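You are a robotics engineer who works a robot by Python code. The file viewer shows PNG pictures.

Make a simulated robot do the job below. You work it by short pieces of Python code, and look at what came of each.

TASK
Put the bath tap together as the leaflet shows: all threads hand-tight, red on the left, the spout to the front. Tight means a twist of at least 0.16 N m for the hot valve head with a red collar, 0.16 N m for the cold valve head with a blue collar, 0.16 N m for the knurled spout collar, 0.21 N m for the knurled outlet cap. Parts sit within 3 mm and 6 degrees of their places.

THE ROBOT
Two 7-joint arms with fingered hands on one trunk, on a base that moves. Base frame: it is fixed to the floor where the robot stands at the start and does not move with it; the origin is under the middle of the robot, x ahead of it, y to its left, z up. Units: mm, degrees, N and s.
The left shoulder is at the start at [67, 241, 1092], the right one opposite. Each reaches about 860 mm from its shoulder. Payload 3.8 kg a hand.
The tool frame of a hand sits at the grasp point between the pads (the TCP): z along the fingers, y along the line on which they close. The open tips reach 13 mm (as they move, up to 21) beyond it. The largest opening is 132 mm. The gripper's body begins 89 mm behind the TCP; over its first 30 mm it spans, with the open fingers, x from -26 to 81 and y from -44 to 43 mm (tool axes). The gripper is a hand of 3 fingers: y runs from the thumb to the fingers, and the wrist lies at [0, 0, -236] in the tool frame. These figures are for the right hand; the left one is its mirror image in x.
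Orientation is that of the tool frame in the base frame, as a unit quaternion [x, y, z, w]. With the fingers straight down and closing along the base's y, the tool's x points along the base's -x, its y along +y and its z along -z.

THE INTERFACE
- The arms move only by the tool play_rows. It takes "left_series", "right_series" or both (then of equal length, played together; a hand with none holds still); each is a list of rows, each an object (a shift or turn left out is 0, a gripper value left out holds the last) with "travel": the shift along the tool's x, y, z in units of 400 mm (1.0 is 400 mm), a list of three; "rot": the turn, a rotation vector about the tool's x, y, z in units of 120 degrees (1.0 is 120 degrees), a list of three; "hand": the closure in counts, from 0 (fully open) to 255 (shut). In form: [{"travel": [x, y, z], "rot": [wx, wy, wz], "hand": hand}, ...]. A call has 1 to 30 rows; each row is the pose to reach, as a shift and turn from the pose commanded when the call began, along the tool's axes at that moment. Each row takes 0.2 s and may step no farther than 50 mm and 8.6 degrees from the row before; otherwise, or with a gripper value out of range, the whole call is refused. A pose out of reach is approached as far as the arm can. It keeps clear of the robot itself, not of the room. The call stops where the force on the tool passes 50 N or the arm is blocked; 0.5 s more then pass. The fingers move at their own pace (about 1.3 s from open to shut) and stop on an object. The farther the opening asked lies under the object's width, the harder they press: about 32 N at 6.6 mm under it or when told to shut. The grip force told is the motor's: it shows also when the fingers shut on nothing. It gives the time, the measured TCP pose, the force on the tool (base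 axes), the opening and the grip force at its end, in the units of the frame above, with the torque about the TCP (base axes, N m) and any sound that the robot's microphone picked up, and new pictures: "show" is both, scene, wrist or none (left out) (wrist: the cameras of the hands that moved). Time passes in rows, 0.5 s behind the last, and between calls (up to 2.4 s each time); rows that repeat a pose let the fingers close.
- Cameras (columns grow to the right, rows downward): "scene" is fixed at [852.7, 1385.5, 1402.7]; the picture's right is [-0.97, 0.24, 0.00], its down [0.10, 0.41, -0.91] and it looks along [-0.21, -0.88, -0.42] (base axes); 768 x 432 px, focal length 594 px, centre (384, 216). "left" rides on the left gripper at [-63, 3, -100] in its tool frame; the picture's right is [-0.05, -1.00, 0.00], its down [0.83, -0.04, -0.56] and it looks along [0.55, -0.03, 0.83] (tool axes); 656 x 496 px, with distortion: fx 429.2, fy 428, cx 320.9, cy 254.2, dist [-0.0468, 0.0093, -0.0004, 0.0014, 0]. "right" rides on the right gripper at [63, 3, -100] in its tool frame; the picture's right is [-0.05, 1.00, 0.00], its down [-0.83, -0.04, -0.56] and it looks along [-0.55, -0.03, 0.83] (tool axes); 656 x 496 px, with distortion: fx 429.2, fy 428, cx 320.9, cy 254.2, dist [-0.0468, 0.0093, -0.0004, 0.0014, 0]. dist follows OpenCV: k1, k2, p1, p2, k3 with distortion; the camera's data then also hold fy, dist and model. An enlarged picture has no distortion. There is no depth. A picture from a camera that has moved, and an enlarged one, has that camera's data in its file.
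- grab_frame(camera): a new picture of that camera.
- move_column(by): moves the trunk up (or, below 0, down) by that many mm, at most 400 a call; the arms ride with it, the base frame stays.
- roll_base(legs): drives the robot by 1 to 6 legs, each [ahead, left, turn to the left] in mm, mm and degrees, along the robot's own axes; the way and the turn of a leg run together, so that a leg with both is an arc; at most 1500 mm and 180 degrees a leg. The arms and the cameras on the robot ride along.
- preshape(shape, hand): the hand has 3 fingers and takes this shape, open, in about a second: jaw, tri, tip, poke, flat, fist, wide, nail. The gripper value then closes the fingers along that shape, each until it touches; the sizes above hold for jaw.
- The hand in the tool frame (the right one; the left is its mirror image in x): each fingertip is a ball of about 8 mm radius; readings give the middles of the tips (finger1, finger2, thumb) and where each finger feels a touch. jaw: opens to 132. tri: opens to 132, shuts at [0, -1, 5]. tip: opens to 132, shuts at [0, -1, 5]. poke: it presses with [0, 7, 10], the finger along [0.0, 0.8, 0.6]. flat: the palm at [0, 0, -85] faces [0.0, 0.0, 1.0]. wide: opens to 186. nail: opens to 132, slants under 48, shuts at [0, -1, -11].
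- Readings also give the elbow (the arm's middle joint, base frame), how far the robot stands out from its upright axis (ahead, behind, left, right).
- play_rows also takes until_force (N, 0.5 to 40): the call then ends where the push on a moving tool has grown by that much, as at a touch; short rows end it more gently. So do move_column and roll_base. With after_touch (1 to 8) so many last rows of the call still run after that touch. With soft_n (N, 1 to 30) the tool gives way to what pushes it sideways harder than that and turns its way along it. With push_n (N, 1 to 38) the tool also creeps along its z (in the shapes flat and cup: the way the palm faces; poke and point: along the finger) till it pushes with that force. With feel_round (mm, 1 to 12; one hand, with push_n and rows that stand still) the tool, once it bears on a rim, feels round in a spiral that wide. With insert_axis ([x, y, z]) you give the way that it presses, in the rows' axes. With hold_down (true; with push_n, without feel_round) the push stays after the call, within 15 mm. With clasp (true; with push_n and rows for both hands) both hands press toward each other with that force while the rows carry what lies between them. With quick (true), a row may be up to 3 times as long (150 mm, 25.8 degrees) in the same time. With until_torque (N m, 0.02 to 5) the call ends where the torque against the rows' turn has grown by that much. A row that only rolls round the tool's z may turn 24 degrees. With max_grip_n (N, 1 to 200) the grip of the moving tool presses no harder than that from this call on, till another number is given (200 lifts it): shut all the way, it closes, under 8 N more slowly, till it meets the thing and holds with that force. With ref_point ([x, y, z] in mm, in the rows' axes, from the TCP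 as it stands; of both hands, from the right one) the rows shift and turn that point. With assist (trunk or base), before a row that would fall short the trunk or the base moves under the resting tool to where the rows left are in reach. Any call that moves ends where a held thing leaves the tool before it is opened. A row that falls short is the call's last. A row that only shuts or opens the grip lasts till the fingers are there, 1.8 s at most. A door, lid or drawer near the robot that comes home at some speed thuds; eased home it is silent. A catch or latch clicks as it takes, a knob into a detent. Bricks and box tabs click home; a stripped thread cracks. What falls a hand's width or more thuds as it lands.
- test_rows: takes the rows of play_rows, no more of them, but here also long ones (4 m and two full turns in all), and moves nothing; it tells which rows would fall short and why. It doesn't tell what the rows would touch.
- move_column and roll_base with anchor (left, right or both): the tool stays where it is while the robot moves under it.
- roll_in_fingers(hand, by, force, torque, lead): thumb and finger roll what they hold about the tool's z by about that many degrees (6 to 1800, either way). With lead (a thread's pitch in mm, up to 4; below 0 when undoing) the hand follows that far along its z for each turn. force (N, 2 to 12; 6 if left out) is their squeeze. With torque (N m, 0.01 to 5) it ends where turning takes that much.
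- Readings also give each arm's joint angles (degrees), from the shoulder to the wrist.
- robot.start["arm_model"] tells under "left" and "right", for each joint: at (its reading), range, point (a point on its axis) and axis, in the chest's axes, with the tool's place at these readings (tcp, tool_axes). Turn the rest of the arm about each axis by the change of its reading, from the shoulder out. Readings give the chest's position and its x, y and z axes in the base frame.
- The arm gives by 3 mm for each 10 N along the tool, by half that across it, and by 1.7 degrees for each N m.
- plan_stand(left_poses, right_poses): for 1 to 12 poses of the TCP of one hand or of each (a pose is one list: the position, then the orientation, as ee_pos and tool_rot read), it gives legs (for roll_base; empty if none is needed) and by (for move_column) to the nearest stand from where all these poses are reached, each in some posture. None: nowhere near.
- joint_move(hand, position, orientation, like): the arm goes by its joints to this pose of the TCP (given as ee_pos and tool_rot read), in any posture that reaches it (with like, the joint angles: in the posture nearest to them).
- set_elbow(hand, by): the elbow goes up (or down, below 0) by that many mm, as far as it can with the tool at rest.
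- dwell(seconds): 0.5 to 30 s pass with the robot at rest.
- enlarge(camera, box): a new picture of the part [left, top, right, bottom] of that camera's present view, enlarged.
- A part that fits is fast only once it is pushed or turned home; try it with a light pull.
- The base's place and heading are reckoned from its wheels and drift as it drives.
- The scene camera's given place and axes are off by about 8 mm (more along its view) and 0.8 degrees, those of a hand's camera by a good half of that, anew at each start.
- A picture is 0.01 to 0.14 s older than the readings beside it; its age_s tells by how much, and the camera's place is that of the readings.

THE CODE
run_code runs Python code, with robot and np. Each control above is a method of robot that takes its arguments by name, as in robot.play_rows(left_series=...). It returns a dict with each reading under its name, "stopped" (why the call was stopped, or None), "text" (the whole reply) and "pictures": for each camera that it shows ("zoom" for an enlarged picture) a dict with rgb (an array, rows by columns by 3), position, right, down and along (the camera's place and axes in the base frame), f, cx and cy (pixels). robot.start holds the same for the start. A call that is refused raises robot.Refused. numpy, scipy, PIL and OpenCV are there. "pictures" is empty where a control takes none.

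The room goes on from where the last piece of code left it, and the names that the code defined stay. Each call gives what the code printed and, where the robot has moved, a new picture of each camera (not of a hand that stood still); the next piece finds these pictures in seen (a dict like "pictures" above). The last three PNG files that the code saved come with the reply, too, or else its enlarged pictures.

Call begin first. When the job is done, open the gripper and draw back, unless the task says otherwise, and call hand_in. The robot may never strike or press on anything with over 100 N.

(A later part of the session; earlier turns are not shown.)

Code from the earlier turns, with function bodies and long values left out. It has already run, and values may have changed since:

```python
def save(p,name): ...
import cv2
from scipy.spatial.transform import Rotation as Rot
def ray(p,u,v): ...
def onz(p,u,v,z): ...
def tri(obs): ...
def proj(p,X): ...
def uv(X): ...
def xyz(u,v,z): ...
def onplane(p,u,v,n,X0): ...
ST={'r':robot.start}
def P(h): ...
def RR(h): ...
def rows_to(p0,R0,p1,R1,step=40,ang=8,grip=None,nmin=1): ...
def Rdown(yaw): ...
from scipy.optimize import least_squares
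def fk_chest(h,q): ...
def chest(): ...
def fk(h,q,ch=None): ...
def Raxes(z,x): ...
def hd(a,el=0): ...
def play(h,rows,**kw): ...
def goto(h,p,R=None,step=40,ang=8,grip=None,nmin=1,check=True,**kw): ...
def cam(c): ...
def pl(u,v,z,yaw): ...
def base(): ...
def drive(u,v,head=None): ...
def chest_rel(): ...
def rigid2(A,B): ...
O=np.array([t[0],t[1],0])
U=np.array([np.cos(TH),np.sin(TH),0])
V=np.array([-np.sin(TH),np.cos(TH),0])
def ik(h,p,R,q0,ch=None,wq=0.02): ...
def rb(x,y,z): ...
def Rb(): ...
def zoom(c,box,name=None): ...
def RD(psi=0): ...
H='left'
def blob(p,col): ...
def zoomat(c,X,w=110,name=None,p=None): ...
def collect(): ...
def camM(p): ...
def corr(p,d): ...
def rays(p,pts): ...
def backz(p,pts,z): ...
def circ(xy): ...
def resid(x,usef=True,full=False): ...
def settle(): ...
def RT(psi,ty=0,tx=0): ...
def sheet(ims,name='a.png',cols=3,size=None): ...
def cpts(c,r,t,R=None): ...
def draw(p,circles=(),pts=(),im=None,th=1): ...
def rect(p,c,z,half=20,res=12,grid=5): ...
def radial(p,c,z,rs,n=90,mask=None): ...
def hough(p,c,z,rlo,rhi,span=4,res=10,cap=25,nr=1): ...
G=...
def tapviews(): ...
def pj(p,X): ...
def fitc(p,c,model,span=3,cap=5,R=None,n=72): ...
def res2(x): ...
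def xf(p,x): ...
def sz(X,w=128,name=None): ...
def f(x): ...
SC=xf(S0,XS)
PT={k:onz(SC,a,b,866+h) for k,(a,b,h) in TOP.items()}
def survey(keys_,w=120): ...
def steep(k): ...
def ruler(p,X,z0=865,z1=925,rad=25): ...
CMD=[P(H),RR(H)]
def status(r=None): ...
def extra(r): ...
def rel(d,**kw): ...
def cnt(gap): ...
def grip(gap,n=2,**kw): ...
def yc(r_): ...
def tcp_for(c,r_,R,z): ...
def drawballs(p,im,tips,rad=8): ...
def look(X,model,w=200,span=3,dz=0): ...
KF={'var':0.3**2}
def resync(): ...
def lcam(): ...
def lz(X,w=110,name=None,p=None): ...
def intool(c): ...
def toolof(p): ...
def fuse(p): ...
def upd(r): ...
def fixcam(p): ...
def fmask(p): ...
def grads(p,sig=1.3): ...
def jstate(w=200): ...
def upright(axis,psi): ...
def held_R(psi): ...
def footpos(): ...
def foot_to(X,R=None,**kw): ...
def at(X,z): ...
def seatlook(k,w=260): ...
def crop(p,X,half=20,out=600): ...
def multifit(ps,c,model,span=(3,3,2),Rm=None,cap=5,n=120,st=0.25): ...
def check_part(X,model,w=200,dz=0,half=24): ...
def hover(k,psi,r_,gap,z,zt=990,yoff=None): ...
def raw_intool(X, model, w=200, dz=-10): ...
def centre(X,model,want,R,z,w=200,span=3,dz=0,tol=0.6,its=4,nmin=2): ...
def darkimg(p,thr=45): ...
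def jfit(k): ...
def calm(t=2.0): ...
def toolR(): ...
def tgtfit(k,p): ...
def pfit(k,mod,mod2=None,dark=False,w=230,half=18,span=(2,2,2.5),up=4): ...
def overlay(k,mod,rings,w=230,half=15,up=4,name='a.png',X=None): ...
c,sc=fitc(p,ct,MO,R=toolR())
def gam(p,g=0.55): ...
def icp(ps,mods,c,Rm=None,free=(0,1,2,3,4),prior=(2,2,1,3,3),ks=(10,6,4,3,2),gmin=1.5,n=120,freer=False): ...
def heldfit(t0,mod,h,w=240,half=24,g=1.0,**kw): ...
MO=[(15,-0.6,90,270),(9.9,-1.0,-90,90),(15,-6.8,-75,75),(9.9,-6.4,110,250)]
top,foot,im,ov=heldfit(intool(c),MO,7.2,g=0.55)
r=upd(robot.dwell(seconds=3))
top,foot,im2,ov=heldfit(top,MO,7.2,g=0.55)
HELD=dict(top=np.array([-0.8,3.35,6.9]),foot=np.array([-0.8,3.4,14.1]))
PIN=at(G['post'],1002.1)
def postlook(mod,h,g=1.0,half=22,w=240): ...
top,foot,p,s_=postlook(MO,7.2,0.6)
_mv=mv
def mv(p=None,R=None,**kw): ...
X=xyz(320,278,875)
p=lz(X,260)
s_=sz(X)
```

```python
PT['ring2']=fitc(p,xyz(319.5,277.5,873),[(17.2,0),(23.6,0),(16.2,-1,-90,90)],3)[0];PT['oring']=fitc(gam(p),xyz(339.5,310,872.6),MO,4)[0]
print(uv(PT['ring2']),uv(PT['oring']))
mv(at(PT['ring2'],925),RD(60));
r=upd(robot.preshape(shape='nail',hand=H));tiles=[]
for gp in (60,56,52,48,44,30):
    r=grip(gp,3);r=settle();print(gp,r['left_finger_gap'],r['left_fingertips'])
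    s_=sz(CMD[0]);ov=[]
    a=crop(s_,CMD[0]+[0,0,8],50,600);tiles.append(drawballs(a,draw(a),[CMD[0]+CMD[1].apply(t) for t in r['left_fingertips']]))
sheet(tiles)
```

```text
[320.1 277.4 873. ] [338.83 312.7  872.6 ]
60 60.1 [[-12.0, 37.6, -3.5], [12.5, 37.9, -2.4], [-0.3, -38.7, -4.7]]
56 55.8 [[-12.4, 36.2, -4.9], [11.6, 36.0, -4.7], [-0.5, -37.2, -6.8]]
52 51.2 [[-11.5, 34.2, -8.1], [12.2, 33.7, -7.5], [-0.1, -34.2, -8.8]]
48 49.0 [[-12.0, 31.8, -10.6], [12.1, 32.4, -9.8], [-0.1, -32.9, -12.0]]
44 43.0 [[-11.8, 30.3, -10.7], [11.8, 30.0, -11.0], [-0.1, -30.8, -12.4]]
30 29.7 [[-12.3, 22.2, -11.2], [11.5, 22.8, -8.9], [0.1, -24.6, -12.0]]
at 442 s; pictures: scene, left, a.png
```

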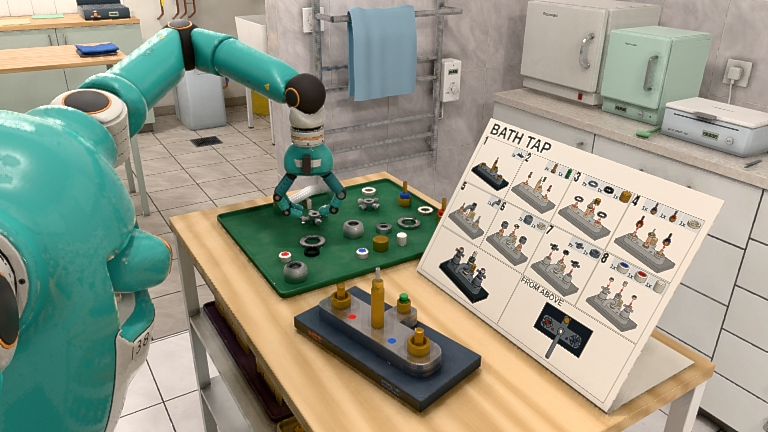

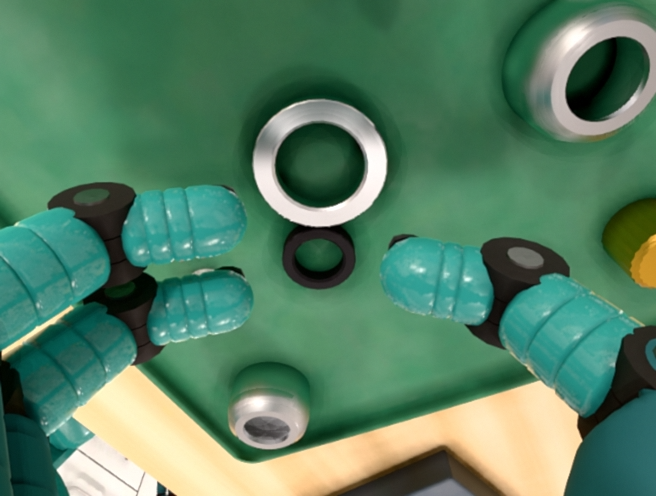

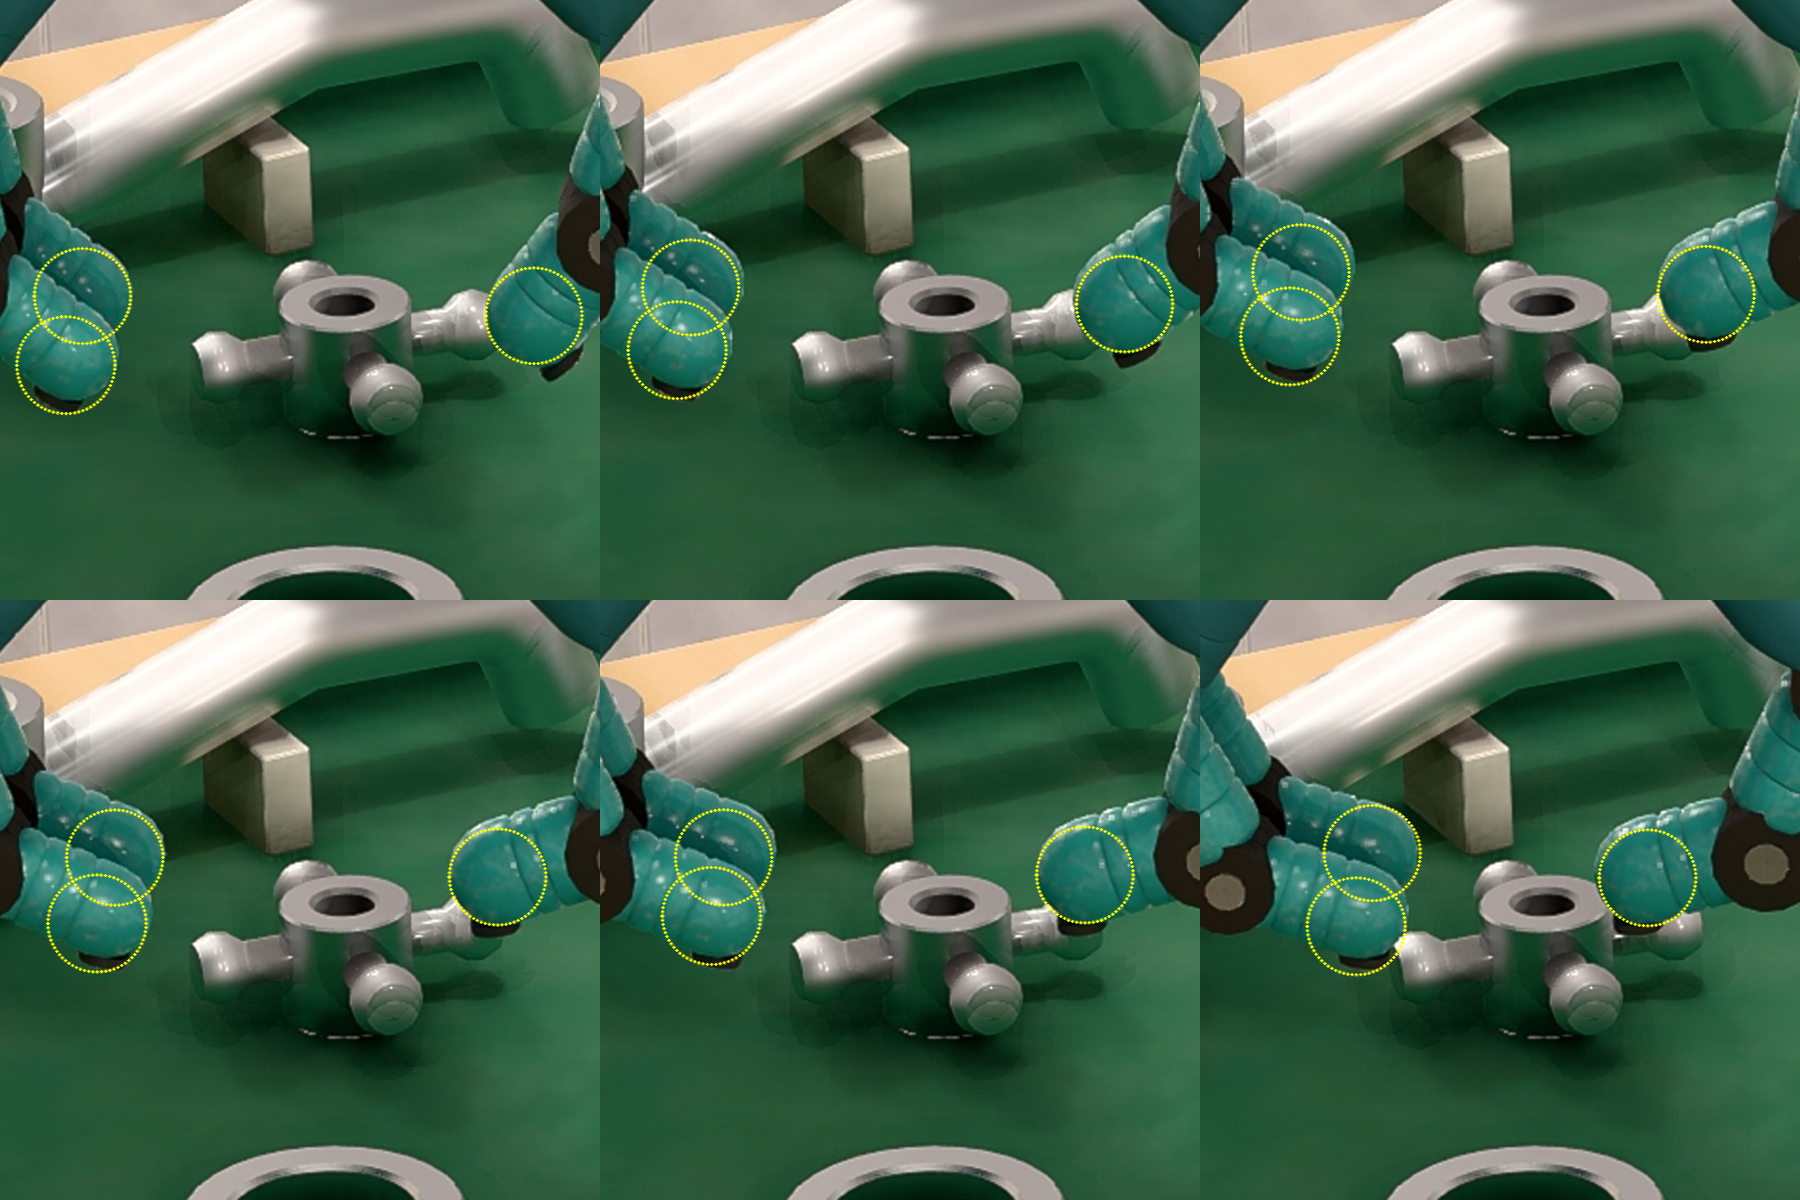

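```python
MRING=[(17.2,0),(23.5,0),(16.2,-1,-90,90),(24,-0.5,100,260)]
r=grip(48,3);R=RT(60,0,-1.2)
mv(at(PT['ring2'],885)-R.apply([0,0.9,0]),R,step=10);calm(1)
c,p=centre(PT['ring2'],MRING,(0,0.9),R,877,w=330,its=4)
print(ST['r']['left_fingertips'])
r=rel([0,0,-18],step=1.5,until_force=2);print(status(),extra(r)[:2])
c,sc,p=look(c,MRING,360);print(uv(c),intool(c),sc)
sheet([draw(p,[(c+[0,0,m[1]],m[0]) for m in MRING]),crop(sz(c),c,45,502)],size=(656,502))
```

```text
seen [319.36 278.14 873.  ] score 0.83 in tool [ 0.63  0.1  12.26]
 seen [320.1  277.21 873.  ] score 0.81 in tool [-0.93  1.84  4.03]
 seen [320.46 277.41 873.  ] score 0.81 in tool [0.11 1.61 4.03]
 seen [319.79 277.71 873.  ] score 0.82 in tool [0.17 0.64 3.91]
[[-11.5, 32.1, -11.0], [11.9, 32.4, -11.2], [-0.4, -33.0, -12.0]]
tcp [320.07 279.47 862.6 ] F [ 0.2 -0.1  0.9] T [ 0.    0.   -0.04] gap 48.2 grip 0.0 STOP: stopped in row 13 (left hand): the force on the tool changed by as much as was asked; the commanded pose now lies on the row's line, as far along as the tool got ['left_fingertips: [[-11.5, 32.1, -11.0], [11.9, 32.4, -11.2], [-0.4, -33.0, -12.0]]', 'left_touch: [-, -, [0.0, -32.8, -3.0]]']
[320.2  278.46 873.  ] [-0.69  1.44 -9.9 ] 0.7607349947305668
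at 450 s; pictures: scene, left, a.png
```

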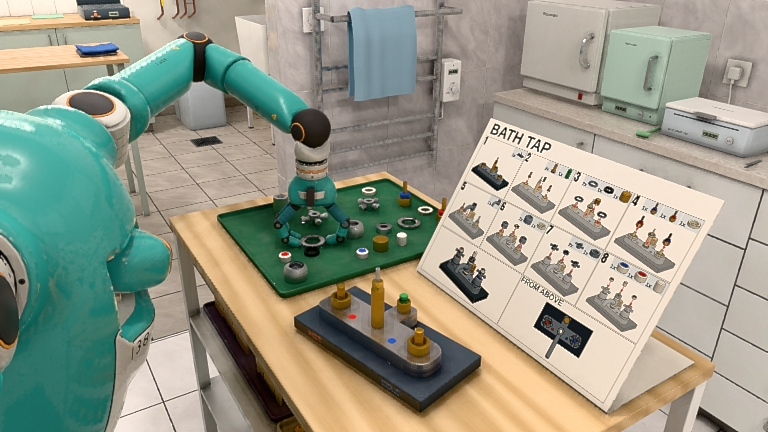

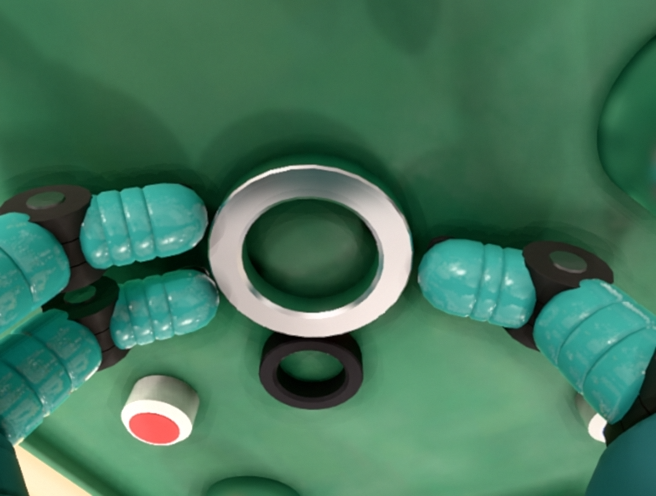

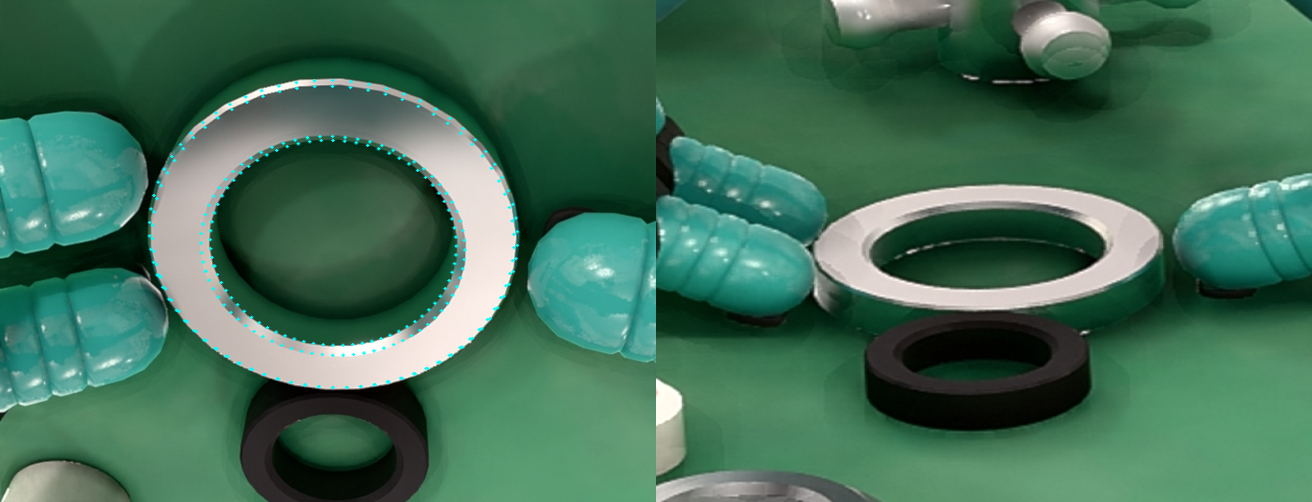

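```python
r=mv(None,RD(60),contact=True)
r=mv(nmin=3,hold=0,push_n=3);print(status(),extra(r)[:3])
r=mv(nmin=3,hold=0,grip=255,push_n=3,max_grip_n=5);print(status(),extra(r)[:3])
r=rel([0,0,8],step=3);print(status(),extra(r)[:2])
top,foot,im,ov=heldfit(np.array([0,1,-10.3]),MRING,7.4,w=360,half=34)
r=upd(robot.dwell(seconds=3));print(status(),extra(r)[1:3])
top,foot,im2,ov=heldfit(top,MRING,7.4,w=360,half=34)
sheet([im2,draw(crop(sz(CMD[0]),CMD[0]+[0,0,8],42),ov)])
```

```text
tcp [320.42 278.94 862.2 ] F [-0.1  0.7  3.6] T [-0.02 -0.08 -0.02] gap 48.9 grip 0.0  ['left_mean force: [-0.09, -0.17, 2.66]', 'left_fingertips: [[-11.5, 32.1, -11.0], [11.9, 32.4, -11.2], [-0.4, -33.0, -12.0]]', 'left_touch: [[-11.3, 27.9, -2.8], [12.0, 27.6, -2.4], [0.5, -27.6, -3.2]]']
tcp [320.33 278.65 862.2 ] F [0.9 0.8 0.7] T [-0.02 -0.08  0.01] gap 40.7 grip 4.9  ['left_mean force: [0.55, -0.4, 2.33]', 'left_fingertips: [[-12.2, 29.1, -11.0], [11.8, 27.6, -10.7], [-0.2, -29.2, -12.2]]', 'left_touch: [[-11.0, 22.8, -7.8], [9.3, 22.4, -8.8], [-1.1, -22.3, -11.0]]']
tcp [318.4  278.55 870.5 ] F [ 0.7 -0.5 -0.8] T [ 0.01  0.02 -0.01] gap 40.5 grip 5.0  ['left_fingertips: [[-12.2, 29.1, -11.0], [11.8, 27.6, -10.7], [-0.2, -29.2, -12.2]]', 'left_touch: [[-10.3, 22.9, -10.2], [8.6, 22.5, -9.1], [-1.0, -22.0, -10.2]]']
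held top [ -0.92   1.4  -10.72] foot [-0.83  1.33 -3.32] lean 0.9 rms 0.28 found 0.77
tcp [318.37 278.45 870.3 ] F [-0.1 -0.2 -1.7] T [0.04 0.   0.02] gap 40.5 grip 5.2  ['left_fingertips: [[-12.2, 29.1, -11.0], [11.8, 27.6, -10.7], [-0.2, -29.2, -12.2]]', 'left_touch: [[-10.1, 23.2, -9.8], [8.1, 22.4, -10.4], [-1.9, -22.0, -11.3]]']
held top [ -0.94   1.4  -10.76] foot [-0.86  1.32 -3.36] lean 0.9 rms 0.28 found 0.76
at 456 s; pictures: scene, left, a.png
```

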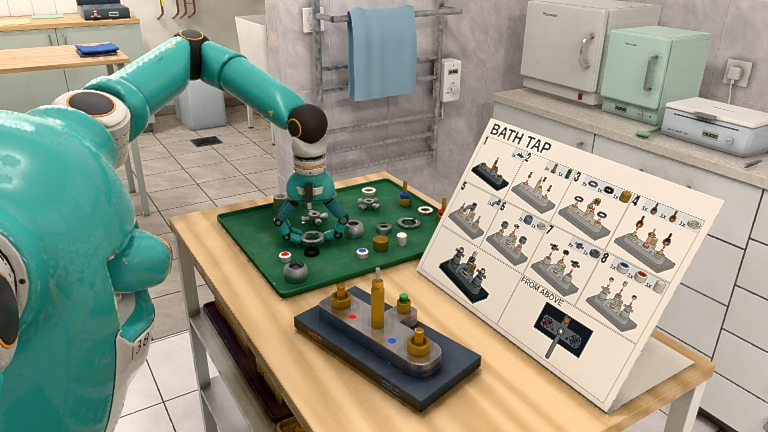

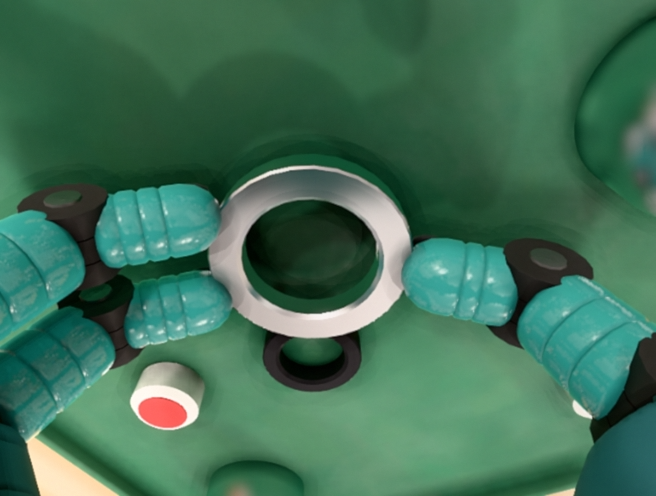

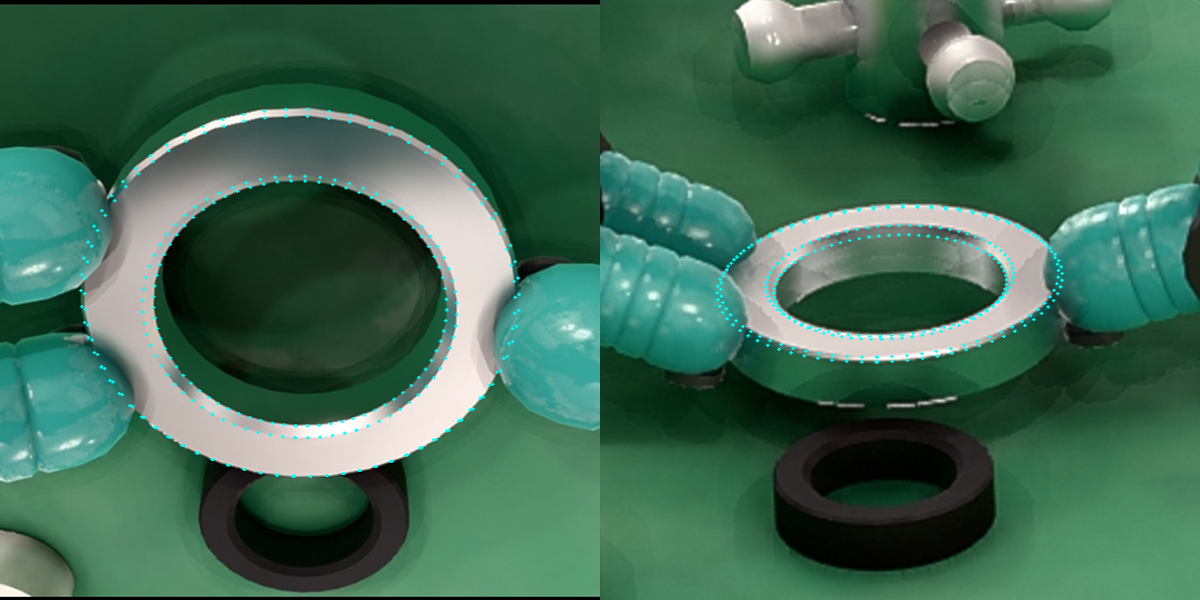

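```python
_rows_to=rows_to
def rows_to(p0,R0,p1,R1,step=40,ang=8,grip=None,nmin=1):
    return _rows_to(p0,R0,p1,R1,step,ang,grip,nmin)
def glide(p,R=None,v=14,ang=5):
    """eased straight move of the TCP; several calls where 28 rows do not do"""
    R=CMD[1] if R is None else R;p=np.array(p,float)
    d=np.linalg.norm(p-CMD[0]);a=np.degrees((CMD[1].inv()*R).magnitude());N=max(d/v,a/ang)*1.57
    k=int(np.ceil(N/28));p0=CMD[0].copy();R0=CMD[1];rv=(R0.inv()*R).as_rotvec()
    for j in range(1,k+1):
        pj_=p0+(p-p0)*j/k;Rj=R0*Rot.from_rotvec(rv*j/k);n=max(3,int(np.ceil(N/k)))
        dp=CMD[1].inv().apply(pj_-CMD[0]);dr=np.degrees((CMD[1].inv()*Rj).as_rotvec())
        rows=[{'travel':list(dp*s/400),'rot':list(dr*s/120)} for s in (1-np.cos(np.pi*np.arange(1,n+1)/n))/2]
        t=robot.test_rows(left_series=rows)['text']
        if not t.startswith('every row'): raise RuntimeError(t[:400])
        r=play(H,rows+[rows[-1]])
        if r['stopped']: resync();raise RuntimeError(r['stopped'])
        CMD[0]=pj_;CMD[1]=Rj;KF['var']+=0.1**2+(0.01*d/k)**2+(0.02*a/k)**2
        K=KF['var']/(KF['var']+0.8**2);CMD[0]=CMD[0]+K*(P(H)-CMD[0]);KF['var']*=1-K
    return r
def carry(X,R=None,**kw):
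    R=CMD[1] if R is None else R
    return glide(np.array(X,float)-R.apply(HELD['foot']),R,**kw)
def occl(p,c,Rm,outer,inner=None):
    t=np.linspace(0,2*np.pi,60);m=np.zeros(p['rgb'].shape[:2],np.uint8)
    q=np.vstack([pj(p,cpts(c+dz*Rm[:,2],r_,t,Rm)) for r_,dz in outer]).astype(np.int32);cv2.fillConvexPoly(m,cv2.convexHull(q),1)
    if inner:
        hole=np.ones_like(m)
        for r_,dz in inner:
            h_=np.zeros_like(m);cv2.fillConvexPoly(h_,pj(p,cpts(c+dz*Rm[:,2],r_,t,Rm)).astype(np.int32),1);hole&=h_
        m&=1-hole
    return cv2.dilate(m,np.ones((7,7)))>0
def masked(p,m):
    q=dict(p);gx,gy=grads(p);q['gx']=gx*(~m)[...,None];q['gy']=gy*(~m)[...,None];return q
def heldpose():
    top=CMD[0]+CMD[1].apply(HELD['top']);ax=CMD[1].apply(HELD['top']-HELD['foot']);ax/=np.linalg.norm(ax)
    return top,Raxes(ax,[1,0,0]).as_matrix()
def align(X,tmod,pmod,outer,inner=None,w=340,half=34,g=1.0,up=3,name='a.png',refit=True,smod=None):
    """X,tmod: target point and circles; pmod: circles of the held part from its top. Returns foot - target."""
    h=np.linalg.norm(HELD['top']-HELD['foot']);p=gam(lz(X+[0,0,up],w),g);top,Rm=heldpose()
    if refit:
        c,R2,rms,fr=icp([p],[pmod],top,Rm,prior=(1,1,0.15,0.5,0.5),ks=(6,4,3,2))
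        print(' in hand: shift',intool(c)-HELD['top'],'rms %.2f found %.2f'%(rms,fr));top,Rm=c,R2
    pm=masked(p,occl(p,top,Rm,outer,inner))
    c,_,rms,fr=icp([pm],[tmod],X,None,free=(0,1),prior=(0.8,0.8,1,1,1),ks=(8,6,4,3,2),gmin=1.0);d=X-c
    print(' hand offset by the target',uv(d+O)-uv(O),'rms %.2f found %.2f'%(rms,fr))
    p['position']=p['position']+d;top=top+d
    a=gam(crop(sz(X+[0,0,10]),X+[0,0,up],half),g);smod=smod or pmod
    c,_,rms,fr=icp([a,p],[smod,pmod],top,Rm,free=(0,1,2),prior=(1,1,1,1,1),ks=(8,6,4,3,2))
    f1=top-h*Rm[:,2];f2=c-h*Rm[:,2]
    print(' foot-target: model',uv(footpos())-uv(X),'left',uv(f1)-uv(X),'both',uv(f2)-uv(X),'rms %.2f found %.2f'%(rms,fr))
    ov=[(c+m[1]*Rm[:,2],m[0],(255,0,255),Rm) for m in pmod]+[(X+[0,0,m[1]],m[0]) for m in tmod]
    sheet([draw(a,ov),draw(crop(p,X+[0,0,up],half),ov)],name);return f2-X
HELD=dict(top=np.array([-0.9,1.4,-10.7]),foot=np.array([-0.86,1.35,-3.3]))
carry(at(footpos(),925),v=8)
carry(xyz(345,400,955),RD(15));print(status())
carry(at(G['hot'],955),held_R(-31));calm();print(status())
carry(at(G['hot'],927),v=6);calm(1)
TSEAT=[(11.6,0),(14.6,0),(15.6,-1,-100,100),(10.3,-1.2),(15.6,-14,-80,80)]
e=align(G['hot'],TSEAT,MRING,[(24,0),(24,-7.4)],[(16.2,-1),(16.2,-6.4)])
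```

```text
tcp [345.35 402.2  952.4 ] F [ 0.6  0.4 -0.6] T [-0.01  0.01  0.01] gap 40.6 grip 4.6 
Traceback (most recent call last):
  File "code75", line 57, in <module>
    carry(at(G['hot'],955),held_R(-31));calm();print(status())
    ~~~~~^^^^^^^^^^^^^^^^^^^^^^^^^^^^^^
  File "code75", line 23, in carry
    return glide(np.array(X,float)-R.apply(HELD['foot']),R,**kw)
  File "code75", line 17, in glide
    if r['stopped']: resync();raise RuntimeError(r['stopped'])
                              ^^^^^^^^^^^^^^^^^^^^^^^^^^^^^^^^
RuntimeError: stopped in row 5 (left hand): the held thing left the tool; the commanded pose is now the measured one
at 463 s; pictures: scene, left
```

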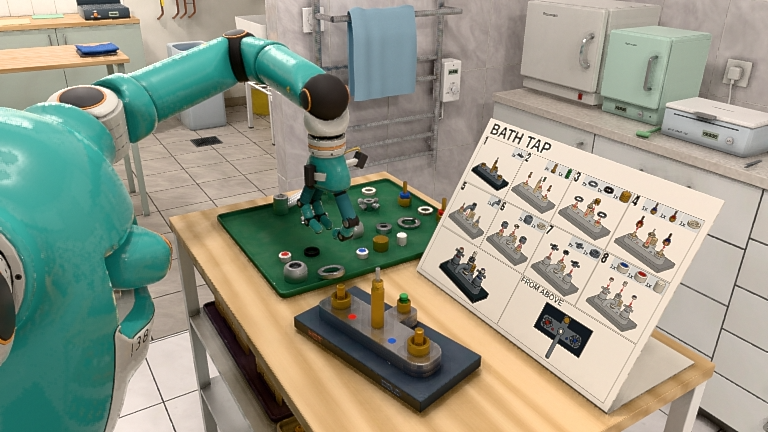

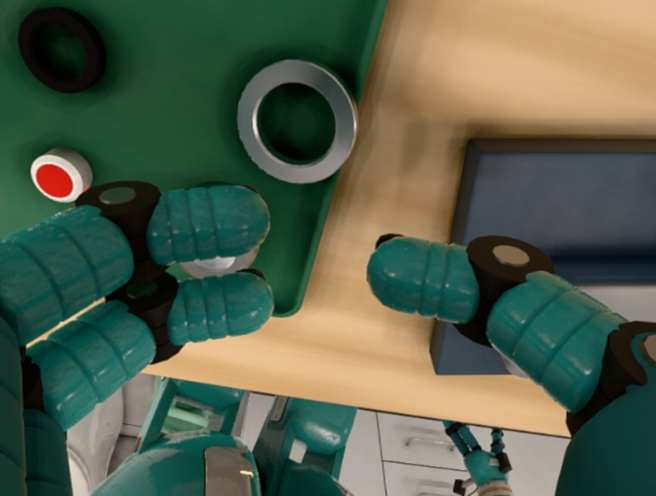

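```python
print(status(),extra(ST['r']))
mv(xyz(335,400,945),RD(0),grip=150);calm(1)
p0=lcam();X=onz(seen['left'] if False else SC,331,271,877);print(uv(X))
p=lz(X,300);s_=sz(X)
sheet([crop(p,X,40),crop(s_,X,40)])
```

```text
tcp [350.76 414.85 951.4 ] F [0.  0.5 0. ] T [0.04 0.03 0.01] gap 29.5 grip 0.1 STOP: stopped in row 5 (left hand): the held thing left the tool; the commanded pose is now the measured one ['left_fingertips: [[-12.2, 21.6, -10.9], [11.9, 22.5, -11.6], [-0.6, -22.8, -11.8]]', "left joints allow a turn about the tool's z of: [180.0, -160.0]", 'stopped in row 5 (left hand): the held thing left the tool; the commanded pose is now the measured one']
[344.42 405.37 877.  ]
at 466 s; pictures: scene, left, a.png
```

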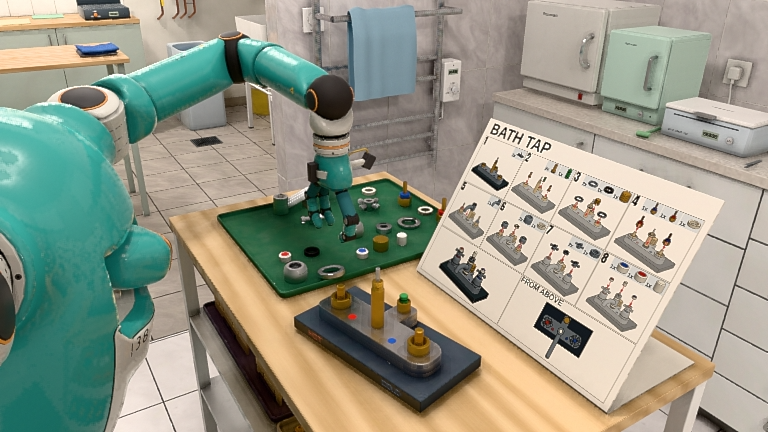

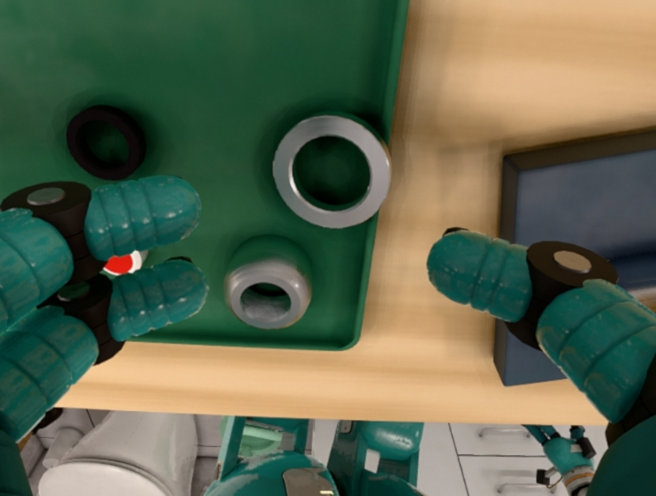

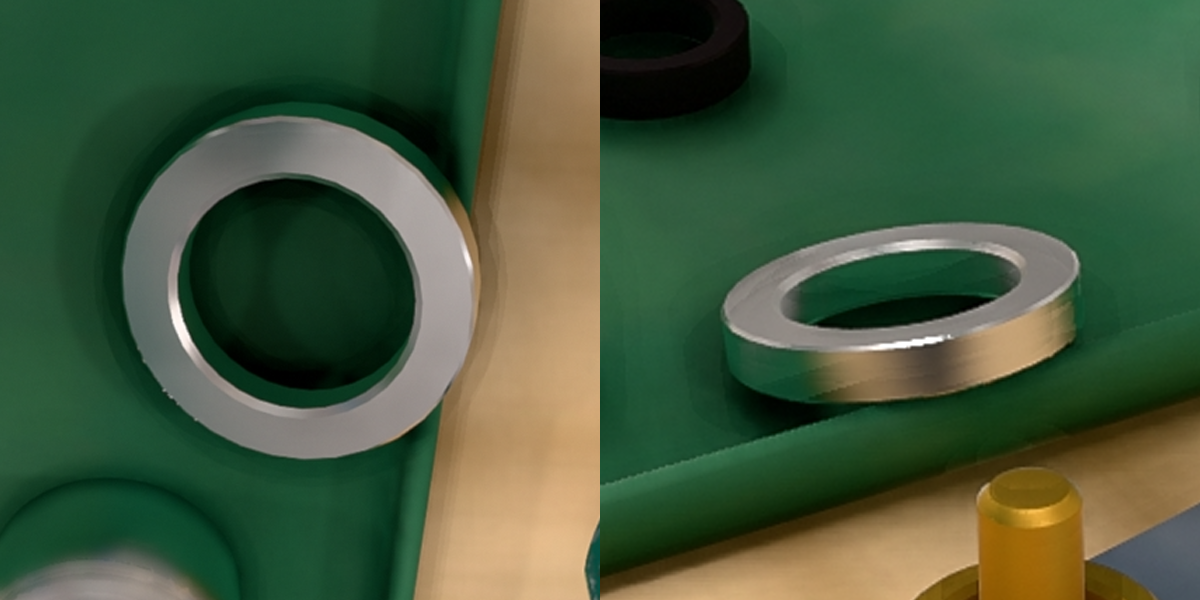

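```python
c,Rm,rms,fr=icp([crop(p,X,40),crop(s_,X,40)],[MRING,MRING],X,Rot.from_rotvec(np.radians(8)*U).as_matrix(),prior=(3,3,3,5,5),ks=(20,14,10,6,4,2))
print(uv(c),Rm[:,2]@U,Rm[:,2]@V,rms,fr);R2POSE=(c,Rm)
print('block corner',uv(onz(p0,505,155,883)),uv(onz(p0,503,385,883)),'rim',uv(onz(p0,402,60,872)),uv(onz(p0,362,300,872)))
MO=[(15,-0.6,90,270),(9.9,-1.0,-90,90),(15,-6.8,-75,75),(9.9,-6.4,110,250)]
def nailpick(k,mod,psi,gap,yo,h,force=14,w=260,g=1.0,half=26,zt=930):
    R=RD(psi);glide(at(CMD[0],max(zt,CMD[0][2])),v=25)
    grip(gap,1);glide(at(PT[k],max(zt,CMD[0][2]))-R.apply([0,yo,0]),R,v=30,ang=8)
    glide(at(PT[k],880)-R.apply([0,yo,0]),R,v=20);calm(1.5)
    c,p=centre(PT[k],mod,(0,yo),R,874,w=w,its=4);PT[k]=c
    r=rel([0,0,-15],step=1.5,until_force=2);print(status())
    assert CMD[0][2]<864.5,'early touch'
    r=mv(nmin=3,hold=0,push_n=3);print(status(),extra(r)[1:3])
    r=mv(nmin=3,hold=0,grip=255,push_n=3,max_grip_n=force);print(status(),extra(r)[1:3])
    r=rel([0,0,9],step=3);print(status(),extra(r)[:2])
    top,foot,im,ov=heldfit(np.array([0,yo,-3.2-h]),mod,h,w=w,half=half,g=g)
    HELD.update(top=top,foot=foot);return im,ov
im,ov=nailpick('oring',MO,0,36,2.5,7.3,force=14,g=0.55)
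sheet([im,gam(draw_:=crop(sz(CMD[0]),CMD[0]+[0,0,8],34))])
```

```text
[344.16 404.71 877.76] -0.004643705307663148 -0.15057201584846916 0.7788410654510316 0.7401129943502824
block corner [329.93 470.14 883.  ] [459.88 506.85 883.  ] rim [300.3  427.91 872.  ] [412.31 424.74 872.  ]
Traceback (most recent call last):
  File "code77", line 18, in <module>
    im,ov=nailpick('oring',MO,0,36,2.5,7.3,force=14,g=0.55)
          ~~~~~~~~^^^^^^^^^^^^^^^^^^^^^^^^^^^^^^^^^^^^^^^^^
  File "code77", line 7, in nailpick
    R=RD(psi);glide(at(CMD[0],max(zt,CMD[0][2])),v=25)
              ~~~~~^^^^^^^^^^^^^^^^^^^^^^^^^^^^^^^^^^^
  File "code75", line 20, in glide
    return r
           ^
UnboundLocalError: cannot access local variable 'r' where it is not associated with a value
at 466 s; pictures: none, as the robot has not moved
```

```python
_glide=glide
def glide(p,R=None,v=14,ang=5):
    R_=CMD[1] if R is None else R
    if np.linalg.norm(np.array(p)-CMD[0])<0.05 and (CMD[1].inv()*R_).magnitude()<1e-3: return ST['r']
    return _glide(p,R,v,ang)
im,ov=nailpick('oring',MO,0,36,2.5,7.3,force=14,g=0.55)
sheet([im,gam(crop(sz(CMD[0]),CMD[0]+[0,0,8],34))])
```

```text
seen [338.78 311.96 872.6 ] score 0.48 in tool [-2.36  1.62  6.45]
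 seen [339.22 311.98 872.6 ] score 0.43 in tool [1.2  2.59 1.69]
 seen [339.62 311.74 872.6 ] score 0.39 in tool [0.88 3.04 1.28]
 seen [339.28 312.4  872.6 ] score 0.37 in tool [0.16 2.33 1.3 ]
tcp [338.67 316.63 861.9 ] F [-0.2  0.6 -0.2] T [-0.02 -0.03  0.02] gap 36.2 grip 0.1 STOP: stopped in row 9 (left hand): the force on the tool changed by as much as was asked; the commanded pose now lies on the row's line, as far along as the tool got
tcp [338.87 314.67 860.9 ] F [-0.4 -0.4  4.6] T [ 0.01  0.   -0.02] gap 36.4 grip 0.1  ['left_fingertips: [[-11.8, 25.7, -11.4], [12.1, 26.4, -10.7], [0.0, -26.8, -11.7]]', 'left_touch: [[-7.2, 21.8, -3.5], [13.8, 20.7, -3.1], [0.6, -27.4, -2.6]]']
tcp [338.74 314.61 860.8 ] F [-0.3  0.5  2.6] T [-0.02 -0.01  0.02] gap 22.1 grip 13.8  ['left_fingertips: [[-11.6, 18.7, -11.1], [12.2, 18.2, -11.3], [0.2, -21.1, -12.6]]', 'left_touch: [[-8.2, 12.9, -8.2], [7.7, 14.2, -6.0], [1.2, -15.5, -11.0]]']
tcp [337.69 315.27 870.1 ] F [0.2 0.2 0.7] T [0.02 0.   0.  ] gap 20.7 grip 14.0  ['left_fingertips: [[-11.9, 18.2, -10.4], [11.8, 18.3, -10.2], [-0.3, -21.7, -11.7]]', 'left_touch: [[-7.9, 13.6, -6.0], [7.2, 12.6, -4.7], [1.4, -14.2, -9.9]]']
held top [ -1.26   0.46 -12.19] foot [-1.43  0.18 -4.9 ] lean 2.6 rms 0.44 found 0.85
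at 479 s; pictures: scene, left, a.png
```

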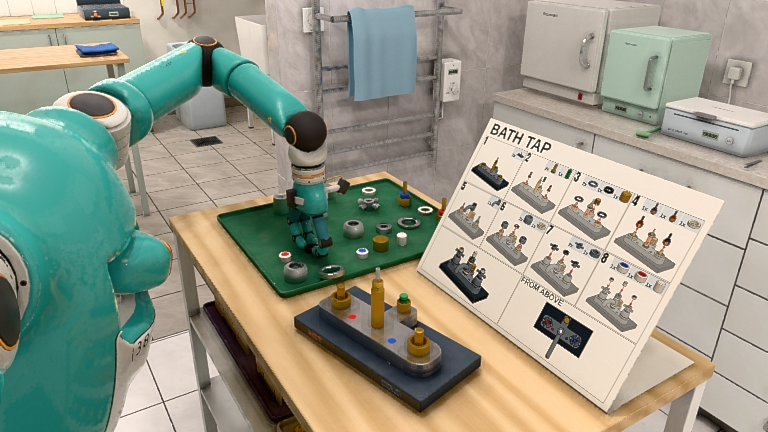

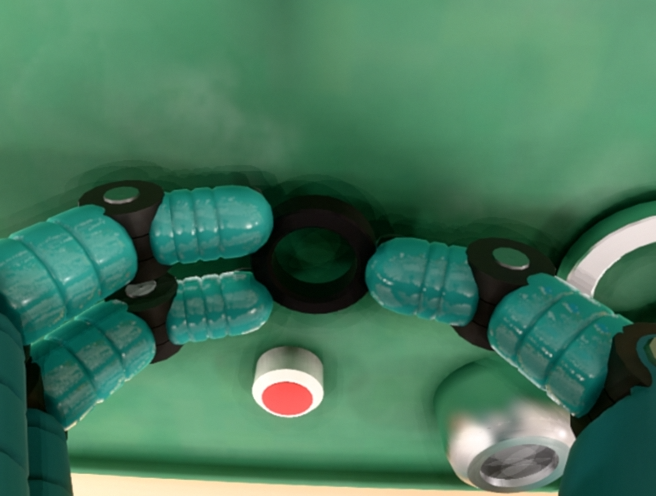

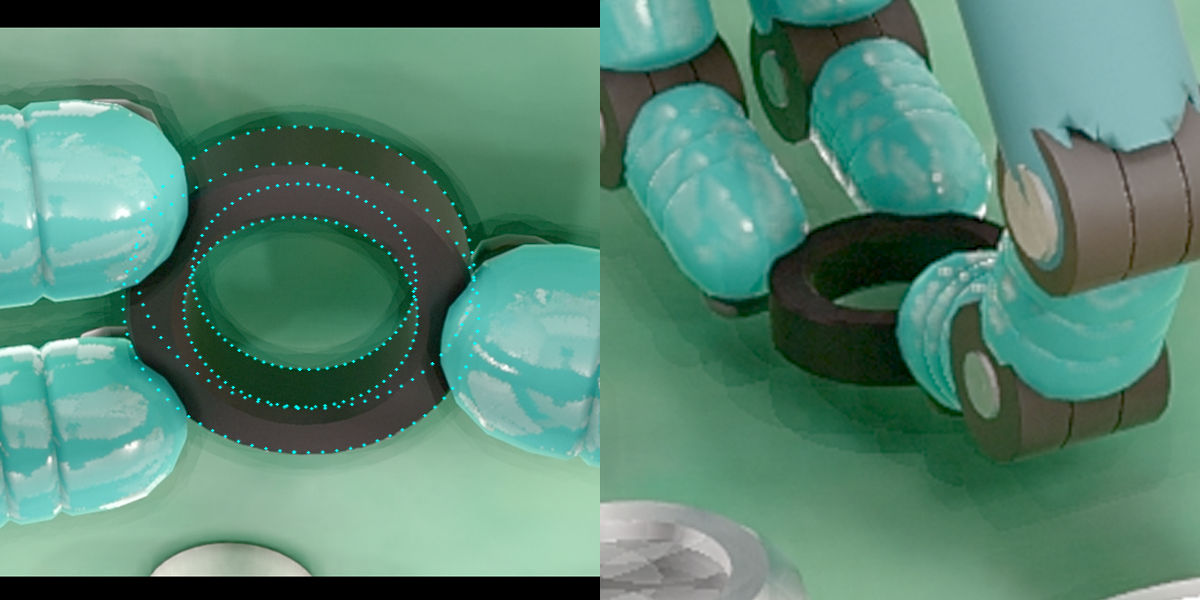

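```python
def brief():
    r=ST['r'];print('t %.0f gap %.1f grip %.1f'%(r['clock'],r['left_finger_gap'],r['left_finger_force']),r['left_fingertips'],r.get('left_touch'))
p0_=CMD[0].copy()+[0,0,3]
for i in range(10):
    glide(p0_+(-35*V if i%2==0 else 0*V)+(-8*U if i%4<2 else 0*U),RD(-12 if i%2==0 else 3),v=14);brief()
    if i%3==2: top,foot,im,ov=heldfit(np.array([0,0.5,-10.5]),MO,7.3,w=260,half=26,g=0.55,prior=(2,2,0.3,3,3))
sheet([im,gam(crop(sz(CMD[0]),CMD[0]+[0,0,8],34))])
```

```text
t 481 gap 20.7 grip 14.3 [[-11.9, 18.2, -10.4], [11.8, 18.3, -10.2], [-0.3, -21.7, -11.7]] [[-8.0, 13.8, -6.3], [6.8, 13.2, -4.9], [0.0, -14.2, -10.2]]
t 482 gap 20.2 grip 14.2 [[-12.0, 17.1, -9.5], [11.8, 18.3, -10.2], [-0.3, -21.7, -11.7]] [[-6.9, 12.7, -5.5], [6.7, 13.8, -5.4], [1.0, -15.5, -10.4]]
t 483 gap 20.2 grip 13.8 [[-12.0, 17.1, -9.5], [11.8, 18.3, -10.2], [-0.3, -21.7, -11.7]] [[-7.1, 12.4, -5.3], [8.2, 12.3, -4.7], [0.2, -15.2, -9.7]]
held top [ -1.25  -0.   -12.03] foot [-1.46 -0.19 -4.73] lean 2.2 rms 0.42 found 0.84
t 485 gap 20.1 grip 14.4 [[-12.0, 17.1, -9.5], [11.8, 18.3, -10.2], [-0.3, -21.7, -11.7]] [[-7.3, 12.6, -5.3], [7.2, 13.6, -4.8], [1.1, -15.0, -10.3]]
t 486 gap 20.0 grip 14.3 [[-12.0, 17.1, -9.5], [11.9, 17.5, -11.5], [-0.3, -21.7, -11.7]] [[-6.9, 12.6, -5.0], [7.0, 13.4, -5.2], [1.3, -14.6, -9.9]]
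t 488 gap 20.1 grip 13.8 [[-12.0, 17.1, -9.5], [11.9, 17.5, -11.5], [-0.3, -21.7, -11.7]] [[-6.8, 12.3, -5.9], [7.5, 13.7, -4.9], [1.5, -15.1, -10.8]]
held top [ -1.3   -0.3  -12.01] foot [-1.31 -0.42 -4.71] lean 1.0 rms 0.41 found 0.84
t 489 gap 20.1 grip 13.9 [[-12.0, 17.1, -9.5], [11.9, 17.5, -11.5], [-0.3, -21.7, -11.7]] [[-6.3, 12.1, -7.3], [7.2, 12.1, -5.2], [1.6, -15.2, -11.0]]
t 490 gap 20.3 grip 13.9 [[-11.6, 16.7, -11.2], [11.9, 17.5, -11.5], [-0.3, -21.7, -11.7]] [[-7.0, 11.4, -4.7], [7.6, 13.2, -5.5], [1.2, -14.9, -11.8]]
t 491 gap 20.3 grip 14.0 [[-11.6, 16.7, -11.2], [11.8, 17.0, -11.3], [-0.3, -21.7, -11.7]] [[-7.0, 12.2, -5.1], [7.0, 13.6, -5.4], [1.2, -14.9, -11.5]]
held top [ -1.24  -0.27 -12.26] foot [-1.42 -0.41 -4.96] lean 1.8 rms 0.47 found 0.84
t 493 gap 20.3 grip 14.3 [[-11.6, 16.7, -11.2], [11.8, 17.0, -11.3], [-0.3, -21.7, -11.7]] [[-6.0, 12.2, -5.7], [6.9, 13.0, -5.8], [1.3, -14.5, -10.2]]
at 493 s; pictures: scene, left, a.png
```

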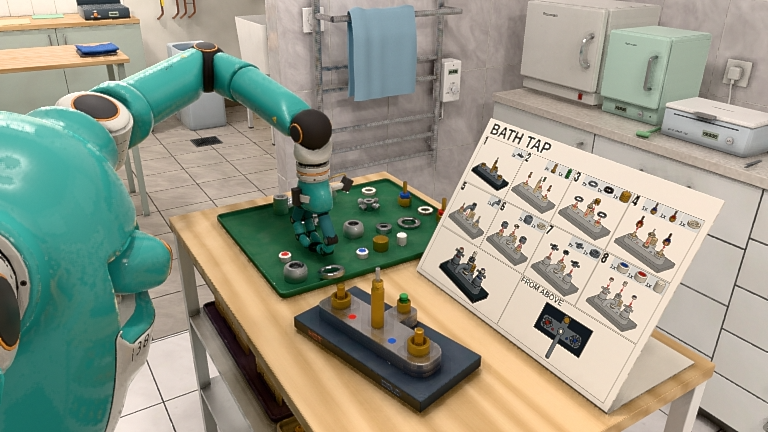

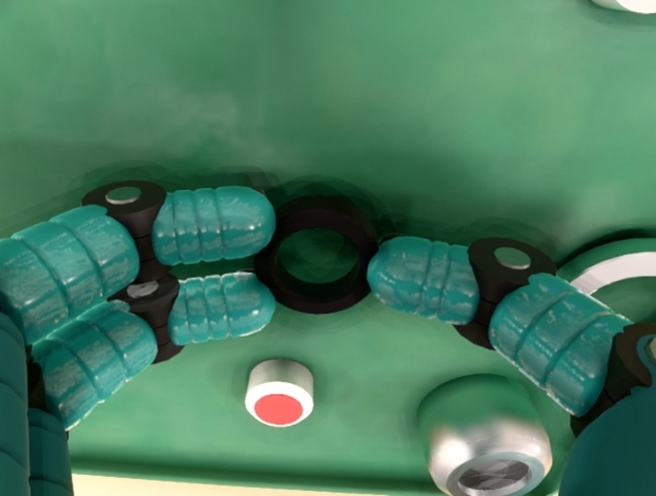

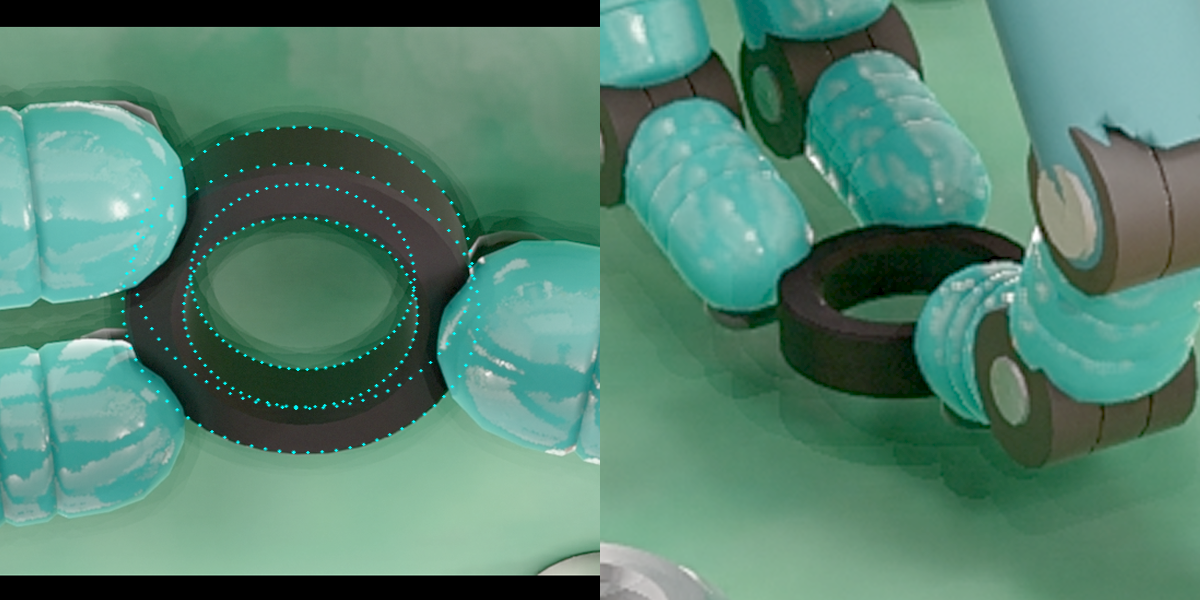

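```python
MO=[(15.1,-0.6,90,270),(9.9,-1.0,-90,90),(15.1,-7.3,-75,75),(9.9,-6.9,110,250)]
HELD=dict(top=np.array([-0.5,-0.3,-11.0]),foot=np.array([-0.6,-0.4,-3.2]))
carry(at(footpos(),920),v=10);brief()
carry(xyz(350,470,1015),RD(-10),v=18);brief()
carry(at(G['post'],1015),held_R(-10),v=18);brief();calm()
carry(at(G['post'],1006),v=5);calm(0.5)
foot_to(at(G['post'],992),step=2.5,until_force=2);calm(0.5);print(status());brief()
TPOST=[(3.05,-1.2,100,260),(1.9,0),(8,-21,-100,100),(9.35,-34,-90,90),(6.8,-19.5,-100,100)]
e=align(PIN,TPOST,MO,[(15,0),(15,-7.8)],[(9.9,-1),(9.9,-6.8)],w=260,half=24,g=0.6,up=-6)
```

```text
t 494 gap 20.3 grip 13.9 [[-11.6, 16.7, -11.2], [11.8, 17.0, -11.3], [-0.3, -21.7, -11.7]] [[-6.6, 12.2, -5.5], [7.7, 11.7, -5.3], [1.4, -14.9, -11.2]]
t 498 gap 20.3 grip 13.8 [[-11.6, 16.7, -11.2], [11.8, 17.0, -11.3], [-0.3, -21.7, -11.7]] [[-7.0, 11.2, -6.0], [6.8, 12.0, -5.6], [1.4, -15.4, -11.7]]
t 501 gap 20.3 grip 13.9 [[-11.6, 16.7, -11.2], [11.8, 17.0, -11.3], [-0.3, -21.7, -11.7]] [[-6.8, 11.2, -5.5], [7.0, 11.6, -5.9], [1.1, -15.4, -12.1]]
tcp [382.43 622.3  990.1 ] F [-0.1  0.3  0. ] T [-0.02  0.01  0.01] gap 20.3 grip 13.9 
t 507 gap 20.3 grip 13.9 [[-11.6, 16.7, -11.2], [11.8, 17.0, -11.3], [-0.3, -21.7, -11.7]] [[-7.1, 11.8, -5.9], [7.5, 12.4, -5.4], [1.5, -14.7, -12.0]]
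 in hand: shift [0.39 0.03 0.24] rms 0.53 found 0.85
 hand offset by the target [0.19 0.2  0.  ] rms 0.48 found 0.62
 foot-target: model [ 0.31  1.31 -8.74] left [ 1.07  1.6  -8.97] both [ 0.97  1.62 -8.81] rms 0.55 found 0.62
at 507 s; pictures: scene, left, a.png
```

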